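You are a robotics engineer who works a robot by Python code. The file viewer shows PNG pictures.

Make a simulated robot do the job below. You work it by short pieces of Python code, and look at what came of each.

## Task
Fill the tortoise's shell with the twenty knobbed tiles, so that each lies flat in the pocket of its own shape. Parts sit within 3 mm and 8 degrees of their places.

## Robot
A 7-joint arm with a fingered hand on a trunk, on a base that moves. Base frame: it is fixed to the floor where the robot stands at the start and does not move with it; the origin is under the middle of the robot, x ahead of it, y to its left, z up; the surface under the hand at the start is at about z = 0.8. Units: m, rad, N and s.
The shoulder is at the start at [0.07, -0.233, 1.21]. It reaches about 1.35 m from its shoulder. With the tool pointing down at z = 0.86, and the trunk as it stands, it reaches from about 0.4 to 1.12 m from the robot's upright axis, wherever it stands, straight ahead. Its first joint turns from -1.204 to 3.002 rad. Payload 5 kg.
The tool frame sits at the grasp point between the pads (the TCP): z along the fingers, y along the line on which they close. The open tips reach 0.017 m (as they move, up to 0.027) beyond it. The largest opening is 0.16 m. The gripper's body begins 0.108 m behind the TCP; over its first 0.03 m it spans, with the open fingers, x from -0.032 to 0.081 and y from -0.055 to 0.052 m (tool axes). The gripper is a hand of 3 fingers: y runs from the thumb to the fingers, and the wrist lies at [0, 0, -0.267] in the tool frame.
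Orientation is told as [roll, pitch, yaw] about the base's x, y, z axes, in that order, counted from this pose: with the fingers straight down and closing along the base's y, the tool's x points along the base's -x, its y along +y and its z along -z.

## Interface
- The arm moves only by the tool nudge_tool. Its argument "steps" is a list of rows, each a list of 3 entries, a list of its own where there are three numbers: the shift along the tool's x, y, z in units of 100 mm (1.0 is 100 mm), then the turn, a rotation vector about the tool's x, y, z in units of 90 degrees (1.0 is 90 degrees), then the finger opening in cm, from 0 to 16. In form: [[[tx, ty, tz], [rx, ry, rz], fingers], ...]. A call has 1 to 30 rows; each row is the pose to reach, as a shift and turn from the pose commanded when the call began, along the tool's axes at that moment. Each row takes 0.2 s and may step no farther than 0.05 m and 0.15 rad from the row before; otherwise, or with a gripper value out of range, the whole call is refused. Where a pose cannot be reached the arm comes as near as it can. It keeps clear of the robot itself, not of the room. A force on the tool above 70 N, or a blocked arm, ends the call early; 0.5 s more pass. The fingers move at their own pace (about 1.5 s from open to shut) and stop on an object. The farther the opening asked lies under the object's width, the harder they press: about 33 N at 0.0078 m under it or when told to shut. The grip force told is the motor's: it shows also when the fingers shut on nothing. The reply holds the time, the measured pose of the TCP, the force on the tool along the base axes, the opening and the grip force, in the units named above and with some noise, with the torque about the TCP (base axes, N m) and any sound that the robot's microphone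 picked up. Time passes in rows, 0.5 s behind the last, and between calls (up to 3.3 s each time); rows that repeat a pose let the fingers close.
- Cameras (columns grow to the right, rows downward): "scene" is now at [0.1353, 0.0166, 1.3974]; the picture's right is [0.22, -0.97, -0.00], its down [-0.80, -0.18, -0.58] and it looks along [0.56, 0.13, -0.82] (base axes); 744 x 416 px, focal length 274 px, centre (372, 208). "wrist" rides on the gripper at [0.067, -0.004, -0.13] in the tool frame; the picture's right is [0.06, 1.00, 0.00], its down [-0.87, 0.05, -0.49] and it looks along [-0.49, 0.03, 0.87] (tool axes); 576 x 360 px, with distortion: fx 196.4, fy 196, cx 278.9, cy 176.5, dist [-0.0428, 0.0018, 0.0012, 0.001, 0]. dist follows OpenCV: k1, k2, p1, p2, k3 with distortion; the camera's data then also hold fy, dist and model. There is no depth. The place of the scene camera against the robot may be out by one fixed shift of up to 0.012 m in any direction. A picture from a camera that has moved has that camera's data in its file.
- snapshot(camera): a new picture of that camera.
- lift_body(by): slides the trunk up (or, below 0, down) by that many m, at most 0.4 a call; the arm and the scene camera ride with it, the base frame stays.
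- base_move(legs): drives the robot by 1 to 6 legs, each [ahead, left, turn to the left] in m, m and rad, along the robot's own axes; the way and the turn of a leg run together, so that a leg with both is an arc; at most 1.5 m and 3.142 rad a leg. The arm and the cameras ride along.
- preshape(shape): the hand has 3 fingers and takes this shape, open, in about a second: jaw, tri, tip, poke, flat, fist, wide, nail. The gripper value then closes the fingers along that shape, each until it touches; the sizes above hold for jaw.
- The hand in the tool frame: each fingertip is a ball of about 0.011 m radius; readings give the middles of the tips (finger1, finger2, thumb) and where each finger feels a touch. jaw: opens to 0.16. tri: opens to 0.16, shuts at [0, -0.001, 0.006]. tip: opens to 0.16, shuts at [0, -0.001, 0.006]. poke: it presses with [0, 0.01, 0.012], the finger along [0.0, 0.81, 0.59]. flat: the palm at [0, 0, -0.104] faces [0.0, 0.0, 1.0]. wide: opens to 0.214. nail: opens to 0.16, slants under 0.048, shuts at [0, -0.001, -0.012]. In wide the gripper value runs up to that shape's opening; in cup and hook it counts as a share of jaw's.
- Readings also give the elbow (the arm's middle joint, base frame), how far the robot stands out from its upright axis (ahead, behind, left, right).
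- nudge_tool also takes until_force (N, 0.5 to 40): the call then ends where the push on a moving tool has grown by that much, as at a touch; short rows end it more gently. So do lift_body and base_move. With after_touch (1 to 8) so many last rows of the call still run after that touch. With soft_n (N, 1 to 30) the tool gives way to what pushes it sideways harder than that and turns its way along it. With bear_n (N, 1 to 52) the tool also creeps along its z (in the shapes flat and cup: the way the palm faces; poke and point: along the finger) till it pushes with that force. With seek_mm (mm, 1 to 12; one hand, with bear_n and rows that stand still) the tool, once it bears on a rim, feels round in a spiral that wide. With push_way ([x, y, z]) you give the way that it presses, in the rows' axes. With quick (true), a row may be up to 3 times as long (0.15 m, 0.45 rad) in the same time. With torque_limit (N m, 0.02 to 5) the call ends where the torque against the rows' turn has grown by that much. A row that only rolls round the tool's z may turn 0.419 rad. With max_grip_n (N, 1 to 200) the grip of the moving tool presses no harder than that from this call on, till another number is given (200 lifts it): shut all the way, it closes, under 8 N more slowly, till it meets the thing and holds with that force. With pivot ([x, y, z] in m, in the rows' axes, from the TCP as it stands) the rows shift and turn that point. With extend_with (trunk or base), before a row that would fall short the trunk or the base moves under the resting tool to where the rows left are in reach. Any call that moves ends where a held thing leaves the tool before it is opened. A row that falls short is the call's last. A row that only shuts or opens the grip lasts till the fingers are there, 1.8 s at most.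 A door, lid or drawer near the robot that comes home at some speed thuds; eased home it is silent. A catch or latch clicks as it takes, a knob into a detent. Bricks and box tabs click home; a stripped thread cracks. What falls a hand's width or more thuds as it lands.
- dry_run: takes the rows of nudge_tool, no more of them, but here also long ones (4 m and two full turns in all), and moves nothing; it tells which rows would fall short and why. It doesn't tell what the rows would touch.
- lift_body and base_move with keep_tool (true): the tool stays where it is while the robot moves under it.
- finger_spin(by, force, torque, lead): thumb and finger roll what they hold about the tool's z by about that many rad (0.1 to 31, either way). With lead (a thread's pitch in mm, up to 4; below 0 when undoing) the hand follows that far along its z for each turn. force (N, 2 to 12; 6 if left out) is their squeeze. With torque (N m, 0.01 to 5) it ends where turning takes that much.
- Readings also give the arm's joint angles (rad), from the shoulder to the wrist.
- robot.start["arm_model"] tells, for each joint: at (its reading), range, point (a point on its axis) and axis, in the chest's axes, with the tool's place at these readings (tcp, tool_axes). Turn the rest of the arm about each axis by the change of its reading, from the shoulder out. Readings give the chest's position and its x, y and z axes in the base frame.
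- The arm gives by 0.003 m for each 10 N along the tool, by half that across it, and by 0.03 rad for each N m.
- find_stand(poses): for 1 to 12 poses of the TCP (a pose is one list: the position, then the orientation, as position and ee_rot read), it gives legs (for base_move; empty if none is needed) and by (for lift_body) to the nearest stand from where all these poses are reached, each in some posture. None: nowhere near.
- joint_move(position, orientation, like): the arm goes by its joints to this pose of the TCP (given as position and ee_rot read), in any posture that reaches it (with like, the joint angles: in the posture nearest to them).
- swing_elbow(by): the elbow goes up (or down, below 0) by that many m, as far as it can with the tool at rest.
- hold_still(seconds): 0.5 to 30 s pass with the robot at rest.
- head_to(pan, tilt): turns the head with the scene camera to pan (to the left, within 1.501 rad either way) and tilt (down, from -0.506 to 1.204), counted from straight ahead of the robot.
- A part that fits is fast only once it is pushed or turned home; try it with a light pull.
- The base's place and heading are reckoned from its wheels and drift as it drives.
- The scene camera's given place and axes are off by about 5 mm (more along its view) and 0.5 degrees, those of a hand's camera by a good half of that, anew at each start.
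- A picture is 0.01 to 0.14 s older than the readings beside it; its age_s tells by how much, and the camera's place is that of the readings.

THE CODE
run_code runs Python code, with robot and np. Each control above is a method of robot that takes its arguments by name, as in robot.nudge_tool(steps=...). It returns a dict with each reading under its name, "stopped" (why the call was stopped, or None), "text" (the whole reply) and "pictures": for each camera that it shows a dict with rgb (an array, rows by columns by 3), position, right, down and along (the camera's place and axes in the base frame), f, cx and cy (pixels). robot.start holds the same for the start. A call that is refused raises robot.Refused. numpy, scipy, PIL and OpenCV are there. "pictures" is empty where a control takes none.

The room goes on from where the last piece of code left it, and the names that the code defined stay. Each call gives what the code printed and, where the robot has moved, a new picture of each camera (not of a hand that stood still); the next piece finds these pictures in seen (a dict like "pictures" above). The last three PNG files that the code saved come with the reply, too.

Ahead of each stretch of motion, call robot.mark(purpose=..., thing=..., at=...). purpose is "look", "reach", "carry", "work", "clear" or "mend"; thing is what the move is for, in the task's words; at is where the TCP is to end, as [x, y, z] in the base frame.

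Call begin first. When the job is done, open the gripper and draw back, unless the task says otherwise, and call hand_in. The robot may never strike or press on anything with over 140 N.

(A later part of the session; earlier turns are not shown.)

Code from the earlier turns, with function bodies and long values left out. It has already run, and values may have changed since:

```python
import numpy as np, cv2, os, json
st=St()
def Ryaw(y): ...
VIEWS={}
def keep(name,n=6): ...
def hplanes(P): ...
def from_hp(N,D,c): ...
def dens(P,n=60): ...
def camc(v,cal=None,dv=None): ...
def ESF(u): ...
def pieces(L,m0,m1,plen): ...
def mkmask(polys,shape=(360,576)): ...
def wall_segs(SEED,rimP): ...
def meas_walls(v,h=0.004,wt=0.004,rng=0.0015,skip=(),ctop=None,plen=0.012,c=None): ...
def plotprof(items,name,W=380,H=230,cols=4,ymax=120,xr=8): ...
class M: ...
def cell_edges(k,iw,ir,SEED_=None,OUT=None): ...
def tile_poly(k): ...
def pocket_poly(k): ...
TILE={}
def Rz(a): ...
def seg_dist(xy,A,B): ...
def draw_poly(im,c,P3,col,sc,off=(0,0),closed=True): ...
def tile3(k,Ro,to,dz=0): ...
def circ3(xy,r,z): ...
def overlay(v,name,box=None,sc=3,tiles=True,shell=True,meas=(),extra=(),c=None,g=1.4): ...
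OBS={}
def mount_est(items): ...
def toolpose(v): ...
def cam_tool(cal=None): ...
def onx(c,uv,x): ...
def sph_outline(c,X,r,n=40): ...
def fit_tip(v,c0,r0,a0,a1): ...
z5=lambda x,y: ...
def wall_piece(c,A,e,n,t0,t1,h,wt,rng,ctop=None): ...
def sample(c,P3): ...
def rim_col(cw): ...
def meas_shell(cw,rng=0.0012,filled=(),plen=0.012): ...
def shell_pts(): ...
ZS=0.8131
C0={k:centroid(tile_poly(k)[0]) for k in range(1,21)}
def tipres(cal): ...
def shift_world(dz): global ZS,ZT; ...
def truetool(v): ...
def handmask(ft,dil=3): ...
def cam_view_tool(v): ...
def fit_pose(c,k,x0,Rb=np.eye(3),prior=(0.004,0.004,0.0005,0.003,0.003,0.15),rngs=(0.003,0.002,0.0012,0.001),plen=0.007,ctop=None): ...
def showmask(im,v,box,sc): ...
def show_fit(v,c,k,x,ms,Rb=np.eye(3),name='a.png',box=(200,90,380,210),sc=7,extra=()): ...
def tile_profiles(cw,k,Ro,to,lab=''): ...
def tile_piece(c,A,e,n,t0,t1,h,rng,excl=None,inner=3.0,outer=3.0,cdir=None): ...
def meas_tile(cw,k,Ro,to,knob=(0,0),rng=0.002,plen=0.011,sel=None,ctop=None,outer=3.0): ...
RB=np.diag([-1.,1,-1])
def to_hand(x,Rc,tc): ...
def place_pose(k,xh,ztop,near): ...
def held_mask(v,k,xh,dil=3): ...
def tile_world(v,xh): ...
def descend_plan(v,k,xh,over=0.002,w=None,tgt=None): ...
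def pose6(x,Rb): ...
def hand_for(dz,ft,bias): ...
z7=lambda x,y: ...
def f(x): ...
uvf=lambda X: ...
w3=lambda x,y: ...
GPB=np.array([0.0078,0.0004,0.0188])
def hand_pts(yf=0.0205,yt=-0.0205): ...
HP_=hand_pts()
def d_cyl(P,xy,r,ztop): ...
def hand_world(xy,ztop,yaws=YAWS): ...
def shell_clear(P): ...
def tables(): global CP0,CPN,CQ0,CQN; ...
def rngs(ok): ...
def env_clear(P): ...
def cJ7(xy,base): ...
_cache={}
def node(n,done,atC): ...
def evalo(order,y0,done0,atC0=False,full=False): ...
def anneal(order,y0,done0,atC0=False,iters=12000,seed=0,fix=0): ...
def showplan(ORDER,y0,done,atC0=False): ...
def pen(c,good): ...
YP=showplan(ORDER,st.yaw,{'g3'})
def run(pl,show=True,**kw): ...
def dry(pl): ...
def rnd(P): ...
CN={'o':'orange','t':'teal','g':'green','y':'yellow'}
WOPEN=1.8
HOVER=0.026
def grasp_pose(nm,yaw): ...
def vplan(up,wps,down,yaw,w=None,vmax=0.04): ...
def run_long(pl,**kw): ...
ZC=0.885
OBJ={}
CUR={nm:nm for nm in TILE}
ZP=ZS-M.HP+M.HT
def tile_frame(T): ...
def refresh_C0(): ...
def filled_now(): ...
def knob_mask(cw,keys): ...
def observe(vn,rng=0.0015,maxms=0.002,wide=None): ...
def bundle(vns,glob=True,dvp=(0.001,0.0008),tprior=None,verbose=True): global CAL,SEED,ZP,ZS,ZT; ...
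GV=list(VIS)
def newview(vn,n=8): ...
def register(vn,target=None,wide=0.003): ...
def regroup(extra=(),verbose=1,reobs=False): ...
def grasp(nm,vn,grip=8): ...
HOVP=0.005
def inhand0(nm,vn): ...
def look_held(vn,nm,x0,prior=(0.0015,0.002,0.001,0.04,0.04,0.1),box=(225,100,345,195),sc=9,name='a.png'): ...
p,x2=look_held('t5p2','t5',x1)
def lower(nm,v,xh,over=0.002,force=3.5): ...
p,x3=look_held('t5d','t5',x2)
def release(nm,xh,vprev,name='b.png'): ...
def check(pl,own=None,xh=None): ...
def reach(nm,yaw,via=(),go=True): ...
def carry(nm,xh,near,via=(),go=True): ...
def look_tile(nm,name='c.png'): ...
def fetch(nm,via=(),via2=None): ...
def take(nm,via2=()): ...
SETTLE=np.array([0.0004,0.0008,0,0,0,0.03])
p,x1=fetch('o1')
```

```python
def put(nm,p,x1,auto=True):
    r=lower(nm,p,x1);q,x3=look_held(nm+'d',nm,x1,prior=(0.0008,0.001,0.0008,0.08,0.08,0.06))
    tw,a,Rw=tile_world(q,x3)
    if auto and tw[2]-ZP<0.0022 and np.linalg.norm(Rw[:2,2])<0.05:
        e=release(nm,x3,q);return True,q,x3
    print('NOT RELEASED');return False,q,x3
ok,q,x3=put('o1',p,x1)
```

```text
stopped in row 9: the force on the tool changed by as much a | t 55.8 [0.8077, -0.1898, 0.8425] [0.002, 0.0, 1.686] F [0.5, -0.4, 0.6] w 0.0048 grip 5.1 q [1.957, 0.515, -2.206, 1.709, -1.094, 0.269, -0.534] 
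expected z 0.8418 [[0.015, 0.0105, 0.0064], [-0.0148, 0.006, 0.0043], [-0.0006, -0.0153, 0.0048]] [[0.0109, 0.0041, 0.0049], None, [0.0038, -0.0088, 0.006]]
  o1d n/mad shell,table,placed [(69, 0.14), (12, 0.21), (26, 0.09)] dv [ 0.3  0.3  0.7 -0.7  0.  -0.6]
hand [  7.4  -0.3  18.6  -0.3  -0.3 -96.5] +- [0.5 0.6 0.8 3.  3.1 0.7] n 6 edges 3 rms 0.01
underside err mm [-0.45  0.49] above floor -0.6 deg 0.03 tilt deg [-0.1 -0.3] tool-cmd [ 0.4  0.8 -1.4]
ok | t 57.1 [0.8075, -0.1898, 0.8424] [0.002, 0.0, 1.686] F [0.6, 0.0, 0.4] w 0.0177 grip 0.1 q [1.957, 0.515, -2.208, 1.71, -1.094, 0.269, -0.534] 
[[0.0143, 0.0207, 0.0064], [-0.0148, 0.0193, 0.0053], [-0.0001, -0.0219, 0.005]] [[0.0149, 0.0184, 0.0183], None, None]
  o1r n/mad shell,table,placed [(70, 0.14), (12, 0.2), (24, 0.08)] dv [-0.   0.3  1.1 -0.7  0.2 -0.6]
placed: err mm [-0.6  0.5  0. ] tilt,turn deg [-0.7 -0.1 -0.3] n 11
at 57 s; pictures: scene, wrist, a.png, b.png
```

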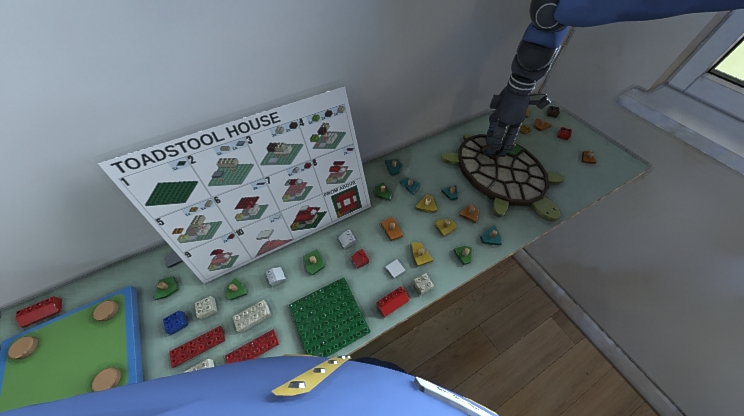

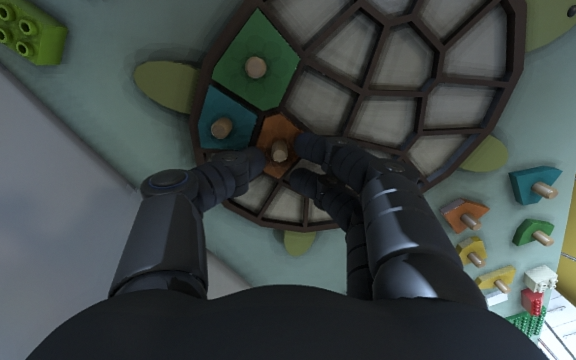

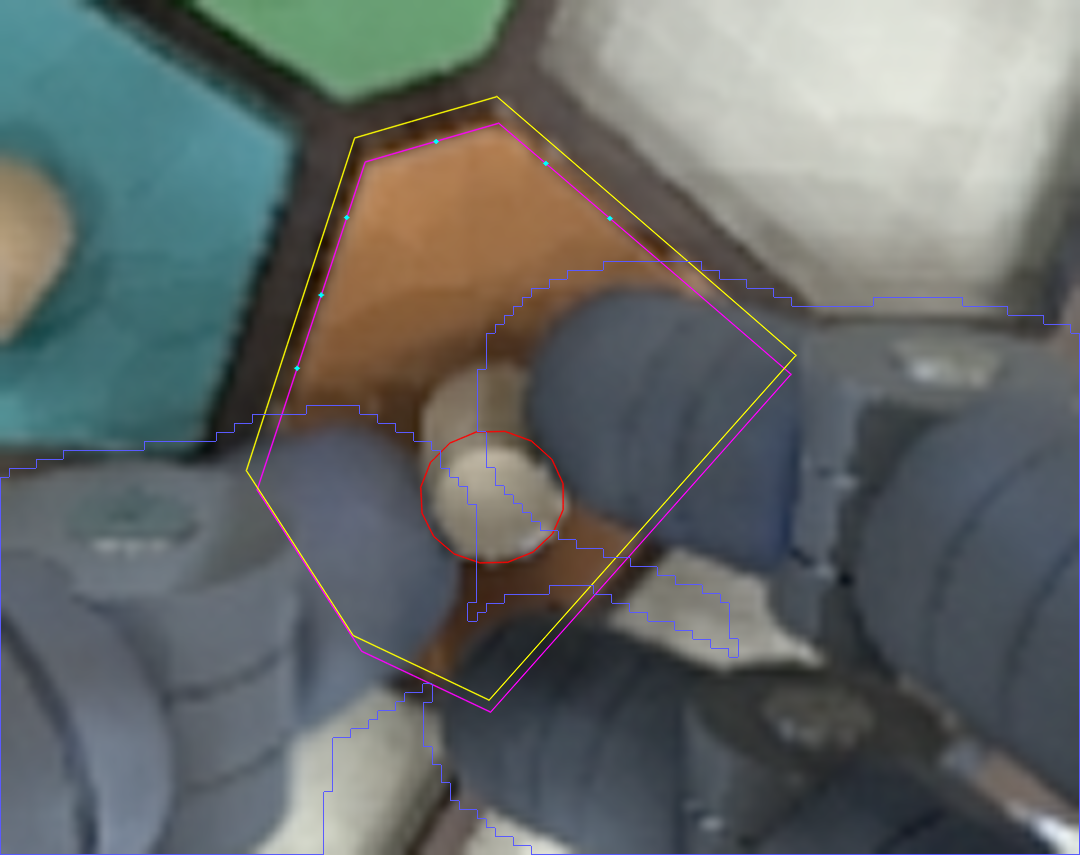

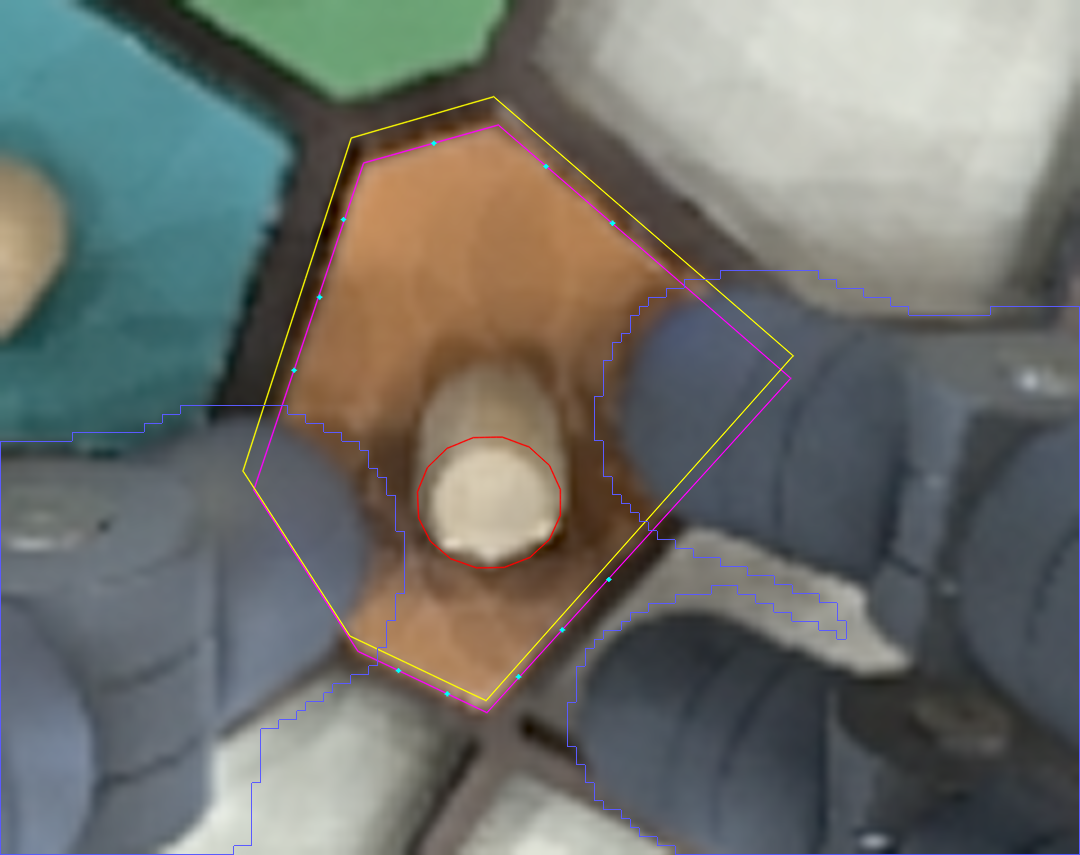

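```python
GPB[2]=0.0197
for vn in ['t5p2','t5r','o1h','o1p','o1r']:
    if vn not in GV: GV.append(vn)
for rng in (0.0025,0.0013):
    for vn in GV: observe(vn,rng if vn in('o1h','s2','o1p') else 0.0013,0.0026 if vn[0]=='s' else 0.002)
    bundle(GV,verbose=2 if rng<0.002 else 0)
from collections import defaultdict
def rimreport():
    d=defaultdict(list)
    for vn in GV:
        for m in OBS[vn]:
            if m['lab'][0]=='r': d[(m['lab'][1],m['kind'])].append(m['res']*1000)
    for j in range(16): print(j,[(kd,len(d[(j,kd)]),round(float(np.median(d[(j,kd)])),2)) for kd in('in','out','tile') if d[(j,kd)]])
rimreport()
overlay(VIEWS['o1h'],'a.png',(0,0,576,260),3,meas=OBS['o1h']);overlay(VIEWS['o1p'],'b.png',(140,0,576,260),4,meas=OBS['o1p'])
```

```text
RW IW IR ZS ZT ZP [  8.28   2.75   9.05 818.95 807.98 822.25] CAL [ 0.37  4.07 -3.16 -0.2   2.89 -4.35] +- [0.39 0.68 1.12 0.23 0.27 0.54]
  s1 n/mad shell,table,placed [(46, 0.27), (114, 0.19), None] dv [-0.3 -0.4  0.5 -0.3  0.3  0.2]
  s2 n/mad shell,table,placed [(167, 0.2), (53, 0.11), None] dv [1.7 0.9 1.4 0.2 0.4 0. ]
  g3h n/mad shell,table,placed [(85, 0.17), (13, 0.13), None] dv [-1.3  0.6 -0.6  0.6 -1.   1.3]
  g3t n/mad shell,table,placed [(64, 0.12), (15, 0.08), None] dv [ 0.3  1.1 -0.8  0.9  0.3 -0. ]
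  g3p n/mad shell,table,placed [(82, 0.17), (29, 0.11), None] dv [-2.1 -0.5  0.9  1.   0.7  1. ]
  g3d n/mad shell,table,placed [(86, 0.23), (27, 0.13), None] dv [-0.8 -0.9  0.2 -0.4 -1.   0.3]
  t5h n/mad shell,table,placed [(41, 0.26), (33, 0.08), (13, 0.19)] dv [ 2.5  0.5  1.1  0.2  0.5 -1.5]
  t5p2 n/mad shell,table,placed [(52, 0.11), (11, 0.03), (11, 0.08)] dv [ 0.1 -0.  -1.  -0.4  0.2 -0.4]
  t5r n/mad shell,table,placed [(49, 0.14), (10, 0.17), (17, 0.16)] dv [ 0.2 -0.4  0.9 -1.2 -0.6  0.6]
  o1h n/mad shell,table,placed [(43, 0.19), (29, 0.12), (15, 0.24)] dv [-1.9 -1.4 -1.   0.   0.4 -0.6]
  o1p n/mad shell,table,placed [(69, 0.12), (9, 0.14), (28, 0.08)] dv [ 0.5  0.9 -1.6  0.9 -0.6 -0.9]
  o1r n/mad shell,table,placed [(72, 0.14), (12, 0.12), (33, 0.07)] dv [ 0.9 -0.7  0.3 -0.8  0.2 -0.1]
0 [('in', 13, -0.1), ('out', 17, 0.1), ('tile', 8, -0.02)]
1 [('in', 14, -0.11), ('out', 5, 0.1), ('tile', 2, 0.03)]
2 [('in', 8, -0.8), ('out', 1, -0.0), ('tile', 3, 0.27)]
3 [('in', 8, 0.2), ('out', 9, -0.03), ('tile', 3, -0.02)]
4 [('in', 13, 0.37), ('out', 14, -0.05), ('tile', 3, 0.07)]
5 [('in', 14, 0.31), ('out', 15, -0.15), ('tile', 7, 0.09)]
6 [('in', 5, 0.2), ('out', 9, 0.01), ('tile', 2, -0.01)]
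7 [('in', 9, 0.12), ('out', 6, -0.07), ('tile', 3, -0.1)]
8 [('in', 3, 0.03), ('out', 2, -0.02), ('tile', 1, -0.11)]
9 [('in', 9, -0.02), ('out', 2, 0.07)]
10 [('in', 16, -0.02), ('out', 11, -0.02)]
11 [('in', 21, -0.07), ('out', 20, 0.03), ('tile', 7, -0.08)]
12 [('in', 6, -0.18), ('out', 15, -0.03), ('tile', 24, 0.06)]
13 [('in', 8, -0.36), ('out', 18, 0.1), ('tile', 17, 0.05)]
14 [('in', 11, -0.15), ('out', 23, 0.08), ('tile', 6, -0.15)]
15 [('in', 10, -0.16), ('out', 8, 0.64), ('tile', 2, -0.08)]
at 57 s; pictures: a.png, b.png
```

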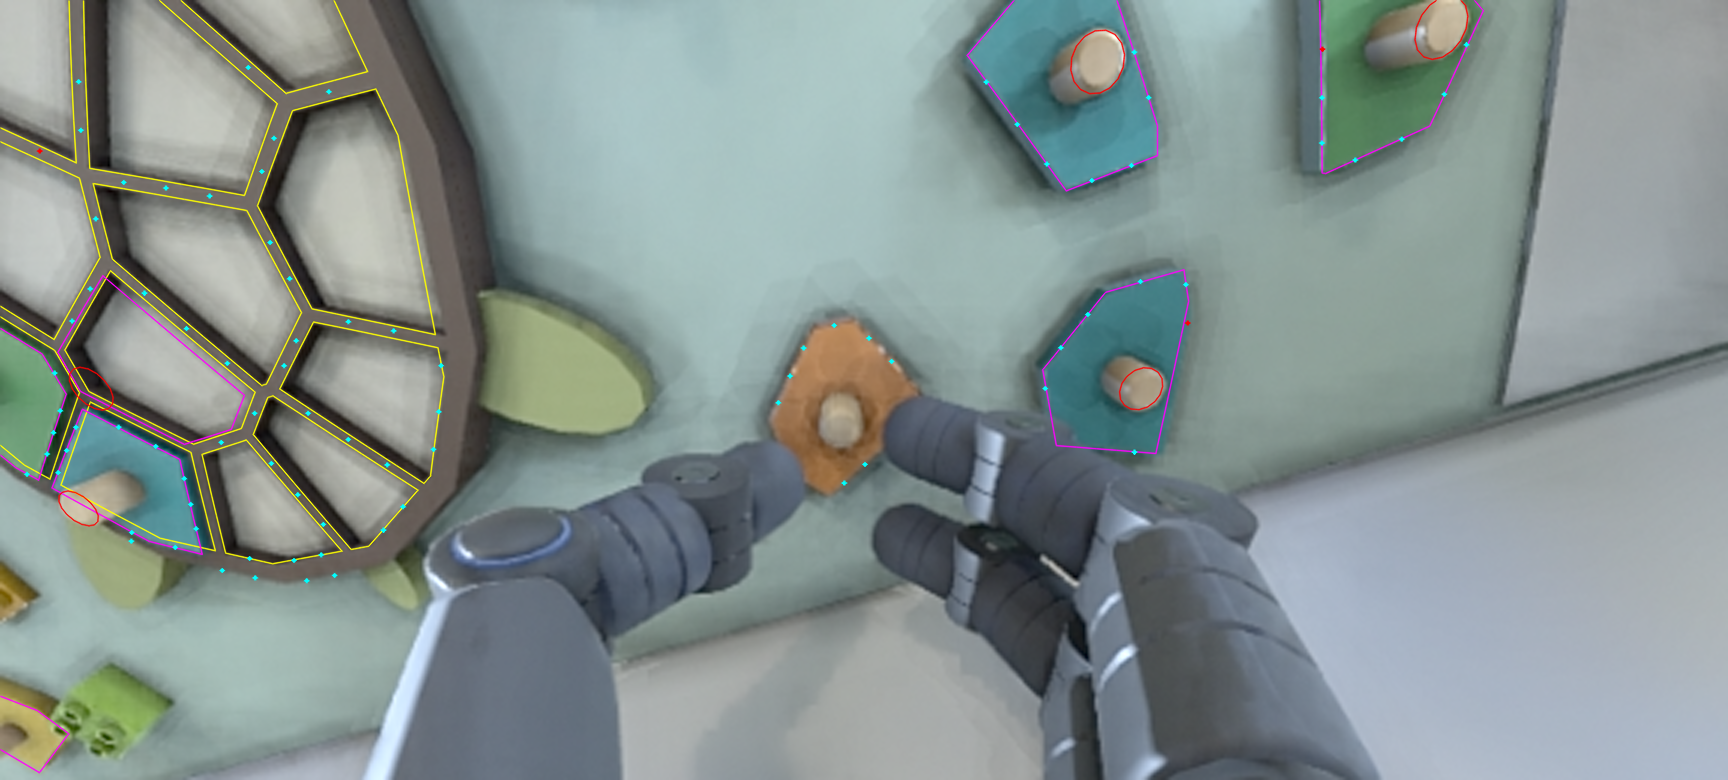

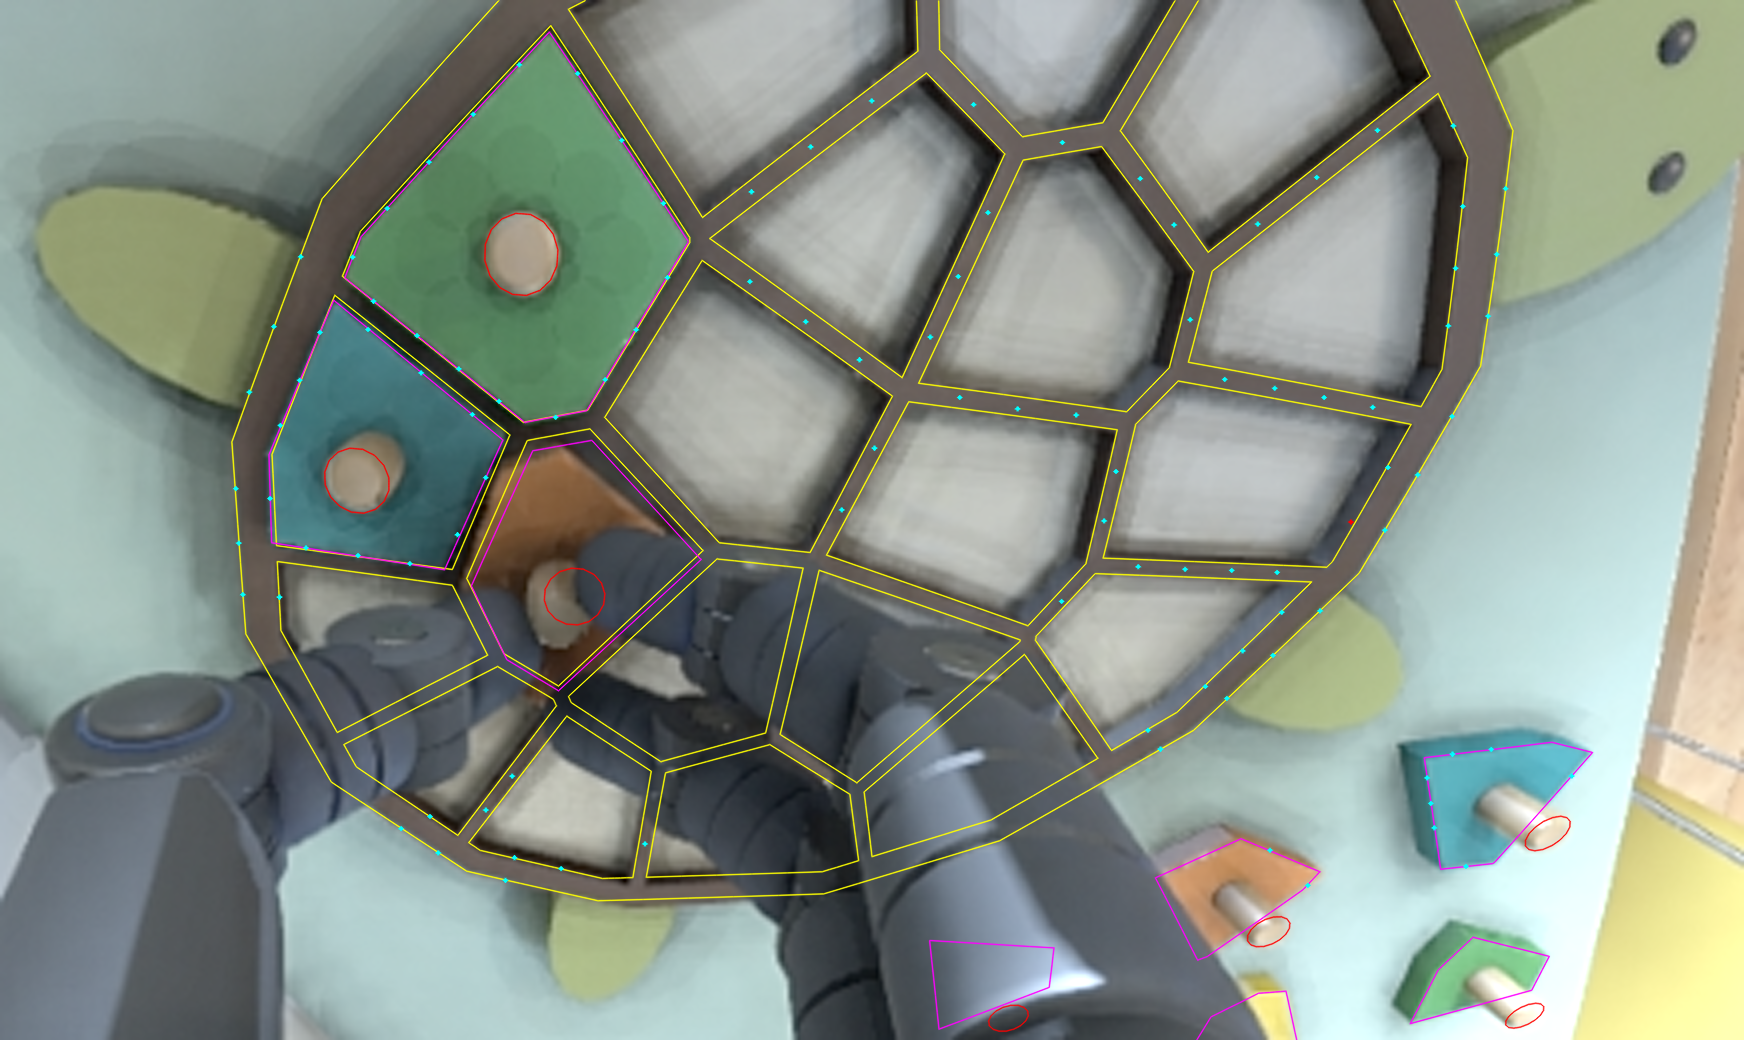

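```python
_ms=meas_shell
def meas_shell(cw,rng=0.0012,filled=(),plen=0.012):
    return [m for m in _ms(cw,rng,filled,plen) if not(m['kind']=='in' and m['w']>0.0003 and m['lab'][1] in(1,2,3,4,5,6))]
N,D=hplanes(M.OUT);D=D.copy();D[2]+=0.0018
Pn=from_hp(N,D,M.OUT.mean(0));M.OUT=np.array([Pn[np.argmin(np.linalg.norm(Pn-o,axis=1))] for o in M.OUT]);refresh_C0()
for rng in (0.002,0.0013):
    for vn in GV: observe(vn,rng if vn in('o1h','s2','s1') else 0.0013,0.0026 if vn[0]=='s' else 0.002)
    bundle(GV,verbose=1)
rimreport();print(np.linalg.norm(np.roll(M.OUT,-1,0)-M.OUT,axis=1).round(4))
overlay(VIEWS['o1h'],'a.png',(60,0,420,220),5,meas=OBS['o1h'])
```

```text
RW IW IR ZS ZT ZP [  8.4    2.75   9.11 818.88 807.91 822.18] CAL [ 0.38  4.18 -3.48 -0.18  2.88 -4.33] +- [0.39 0.68 1.12 0.23 0.27 0.54]
RW IW IR ZS ZT ZP [  8.41   2.75   9.12 818.87 807.9  822.17] CAL [ 0.33  4.02 -3.21 -0.18  2.89 -4.31] +- [0.38 0.68 1.11 0.23 0.27 0.54]
0 [('in', 13, -0.01), ('out', 17, 0.03), ('tile', 8, -0.03)]
1 [('in', 5, -0.16), ('out', 10, 0.02), ('tile', 5, -0.01)]
2 [('in', 5, -0.06), ('out', 15, 0.04), ('tile', 7, -0.05)]
3 [('in', 4, -0.28), ('out', 12, 0.02), ('tile', 4, 0.01)]
4 [('in', 2, -0.64), ('out', 14, 0.01), ('tile', 3, 0.1)]
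5 [('in', 2, -0.48), ('out', 15, -0.01), ('tile', 6, 0.15)]
6 [('out', 9, 0.04), ('tile', 2, 0.01)]
7 [('in', 9, 0.2), ('out', 6, -0.1), ('tile', 3, -0.11)]
8 [('in', 3, 0.05), ('out', 2, -0.09), ('tile', 1, -0.19)]
9 [('in', 8, 0.01), ('out', 2, -0.02)]
10 [('in', 14, 0.03), ('out', 12, -0.06), ('tile', 1, -0.0)]
11 [('in', 21, -0.02), ('out', 20, -0.03), ('tile', 7, -0.11)]
12 [('in', 6, -0.1), ('out', 15, -0.07), ('tile', 24, 0.06)]
13 [('in', 10, -0.26), ('out', 18, 0.06), ('tile', 17, 0.06)]
14 [('in', 11, -0.07), ('out', 23, 0.05), ('tile', 6, -0.13)]
15 [('in', 11, -0.14), ('out', 8, 0.48), ('tile', 2, -0.1)]
[0.0452 0.048  0.0513 0.0532 0.0529 0.0495 0.0465 0.0438 0.0445 0.0473
 0.0515 0.0533 0.0524 0.0498 0.0444 0.0443]
at 57 s; pictures: a.png
```

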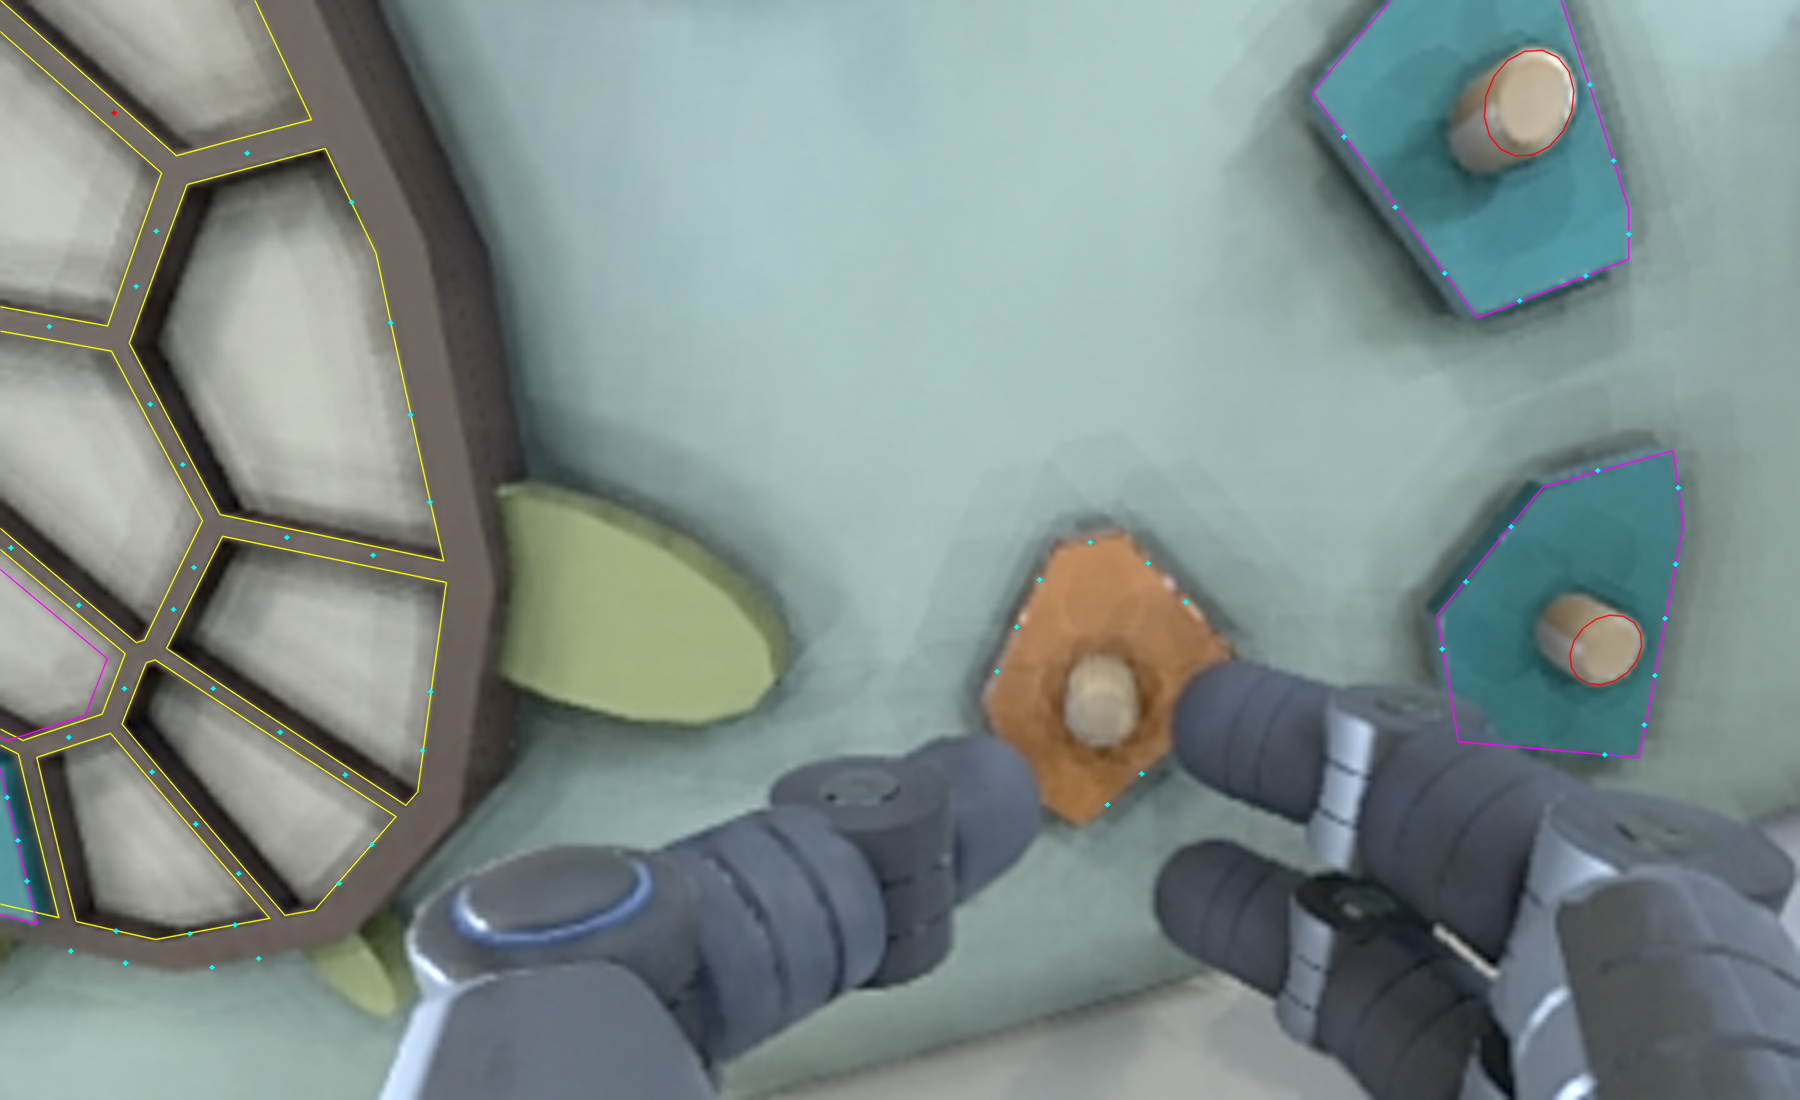

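```python
def take(nm,via2=()):
    r=grasp(nm,nm+'h',10);t=r.get('touch')
    if not t or t[0] is None or t[2] is None or r['grasp_force']<4 or r['fingertips'][0][1]-r['fingertips'][2][1]>0.0315: raise Exception('grip unclear')
    keep(nm+'g',4);xh=inhand0(nm,nm+'g');xh=xh+SETTLE
    carry(nm,xh,YP[nm][1],via2)
    return look_held(nm+'p',nm,xh)
NAMES=[n for n in TILE if TILE[n]['lvl']=='T'];tables();_cache.clear()
p,x1=fetch('g1')
```

```text
clearance: room 13.4 mm at row 14, knobs 14.6 mm at (0, 't5')
ok | t 60.9 [0.5925, 0.094, 0.8542] [0.002, 0.002, 2.188] F [0.9, 0.2, 0.8] w 0.0167 grip 0.1 q [1.957, 0.155, -2.009, 2.028, -1.079, 0.183, -0.356] 
  g1h n/mad shell,table,placed [None, (64, 0.09), None] dv [-0.  -0.  -0.1 -0.7 -0.3  0.3]
knob in tool [ 8.7 -0.5 45.3] tool-cmd [-1.8  0.4 -0.4] n 8 edges 5 rms 0.23 z sd 0.19
grasp shift [  1.3  -0.3 -25.6]
ok | t 62.7 [0.5944, 0.0944, 0.8288] [0.001, 0.002, 2.188] F [1.3, 0.9, 4.3] w 0.0001 grip 2.3 q [1.923, 0.148, -2.028, 2.014, -1.068, 0.145, -0.365] 
[[0.0153, 0.0139, 0.0081], [-0.0143, 0.0111, 0.0071], [-0.0005, -0.0145, 0.0059]] [[0.0108, 0.0066, 0.0101], None, [0.0018, -0.0111, 0.0141]]
Traceback (most recent call last):
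  File "code60", line 9, in <module>
    p,x1=fetch('g1')
         ~~~~~^^^^^^
  File "code56", line 44, in fetch
    return take(nm,via[::-1] if via2 is None else via2)
  File "code60", line 4, in take
    if not t or t[0] is None or t[2] is None or r['grasp_force']<4 or r['fingertips'][0][1]-r['fingertips'][2][1]>0.0315: raise Exception('grip unclear')
                                                                                                                          ^^^^^^^^^^^^^^^^^^^^^^^^^^^^^^^
Exception: grip unclear
at 63 s; pictures: scene, wrist, c.png
```

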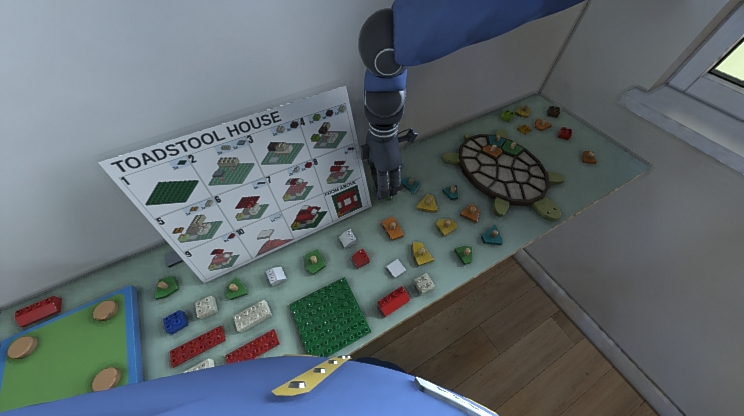

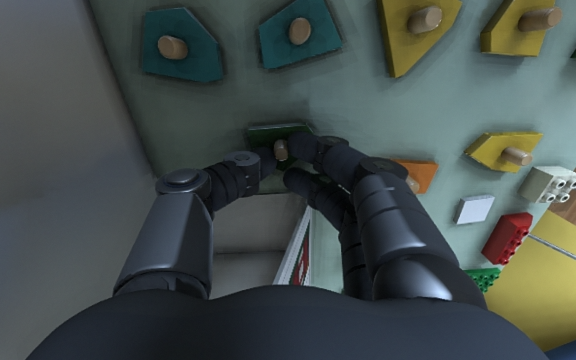

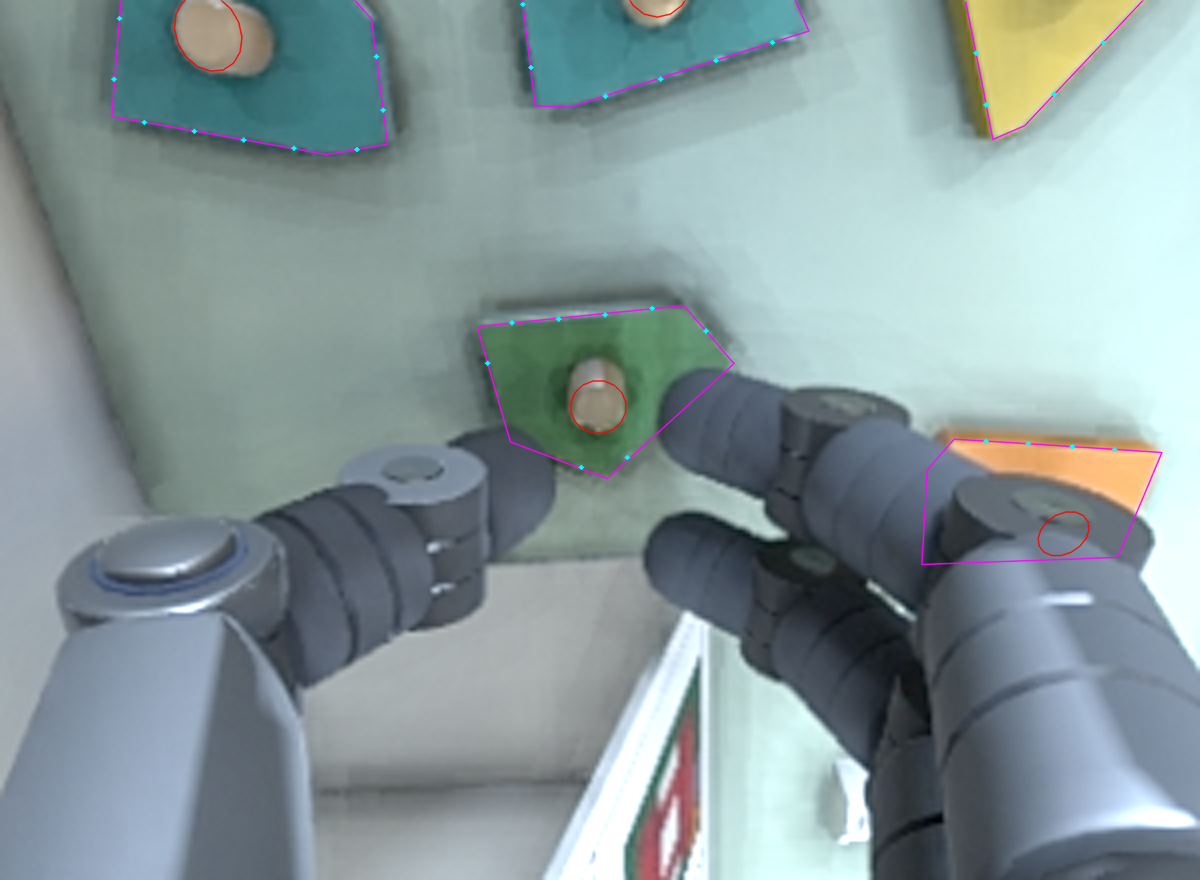

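```python
r=robot.hold_still(seconds=0.5);st.last=r;print(r['position'],r['mean force'],r['width'],r['grasp_force'],r['fingertips'],r.get('touch'))
keep('g1g',4);xh=inhand0('g1','g1g')
v=VIEWS['g1g'];x,ms,sg=fit_pose(cam_view_tool(v),20,xh,RB,prior=(0.002,0.003,0.0007,0.03,0.03,0.1));show_fit(v,cam_view_tool(v),20,x,ms,RB,box=(225,100,345,195),sc=9)
```

```text
[0.5941, 0.0944, 0.8284] [0.84, 0.48, 2.96] 0.0002 9.5 [[0.0145, 0.0141, 0.0075], [-0.0152, 0.0057, 0.0039], [-0.0004, -0.0122, 0.0058]] [[0.012, 0.0095, 0.011], None, [0.0055, -0.0048, 0.0063]]
in hand [ 7.100e+00  1.500e+00  2.060e+01 -1.000e-01  3.000e-01 -1.431e+02] turned -0.1 n 9
at 63 s; pictures: scene, wrist, a.png
```

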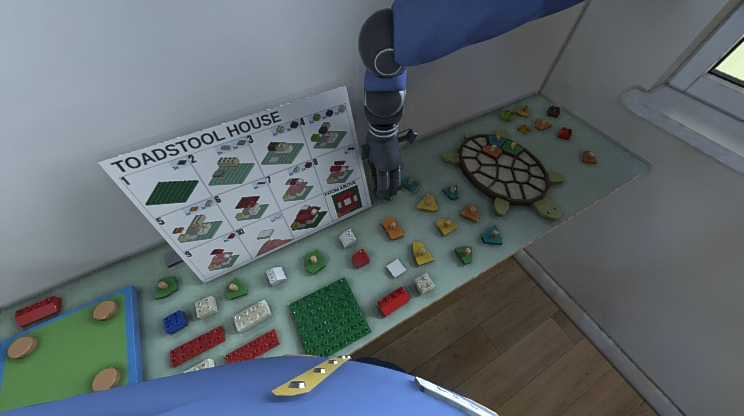

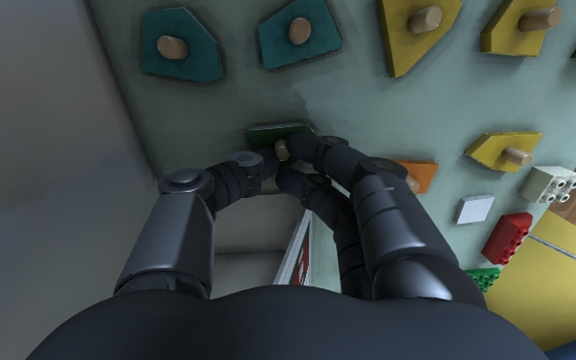

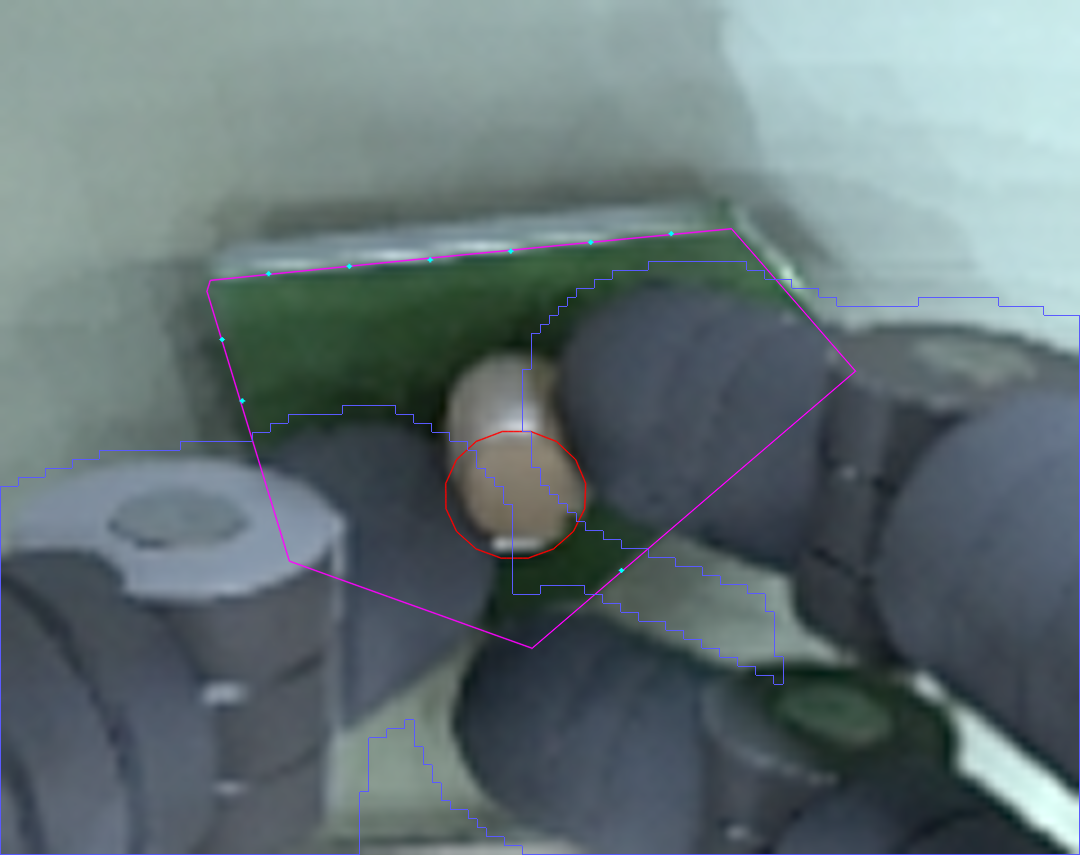

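```python
def take(nm,via2=()):
    r=grasp(nm,nm+'h',10)
    for i in range(2):
        r=robot.hold_still(seconds=0.5);st.last=r;t=r.get('touch');print('grip',r['grasp_force'],r['mean force'],r['fingertips'],t)
        if t and t[0] is not None and t[2] is not None and r['grasp_force']>5 and r['fingertips'][0][1]-r['fingertips'][2][1]<0.031: break
    else: raise Exception('grip unclear')
    keep(nm+'g',4);xh=inhand0(nm,nm+'g');xh=xh+SETTLE
    carry(nm,xh,YP[nm][1],via2)
    return look_held(nm+'p',nm,xh)
SETTLE=np.array([0.0002,0.0,0,0,0,0.0])
carry('g1',xh,YP['g1'][1]);p,x1=look_held('g1p','g1',xh)
```

```text
clearance: room 11.5 mm at row 0, knobs 16.9 mm at (12, 'o1')
ok | t 66.5 [0.7696, -0.1738, 0.8533] [0.004, 0.001, 2.502] F [0.3, -0.5, -0.4] w 0.0007 grip 10.1 q [1.995, 0.522, -2.206, 1.813, -1.093, 0.253, -1.264] 
[[0.0145, 0.0141, 0.0075], [-0.0146, 0.0038, 0.0038], [0.0002, -0.0104, 0.0043]] [[0.011, 0.0068, 0.0071], None, [0.0045, -0.0041, 0.0048]]
  g1p n/mad shell,table,placed [(69, 0.12), (10, 0.03), (29, 0.09)] dv [ 0.1  1.1  1.2 -1.  -0.8  0.3]
hand [   9.2   -0.3   22.3    2.1   -0.2 -139.3] +- [0.4 0.5 0.9 2.  2.2 0.7] n 10 edges 3 rms 0.25
underside err mm [3.53 0.03] above floor 8.3 deg 3.96 tilt deg [1.4 1.8] tool-cmd [1.3 0.5 0.3]
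at 67 s; pictures: scene, wrist, a.png
```

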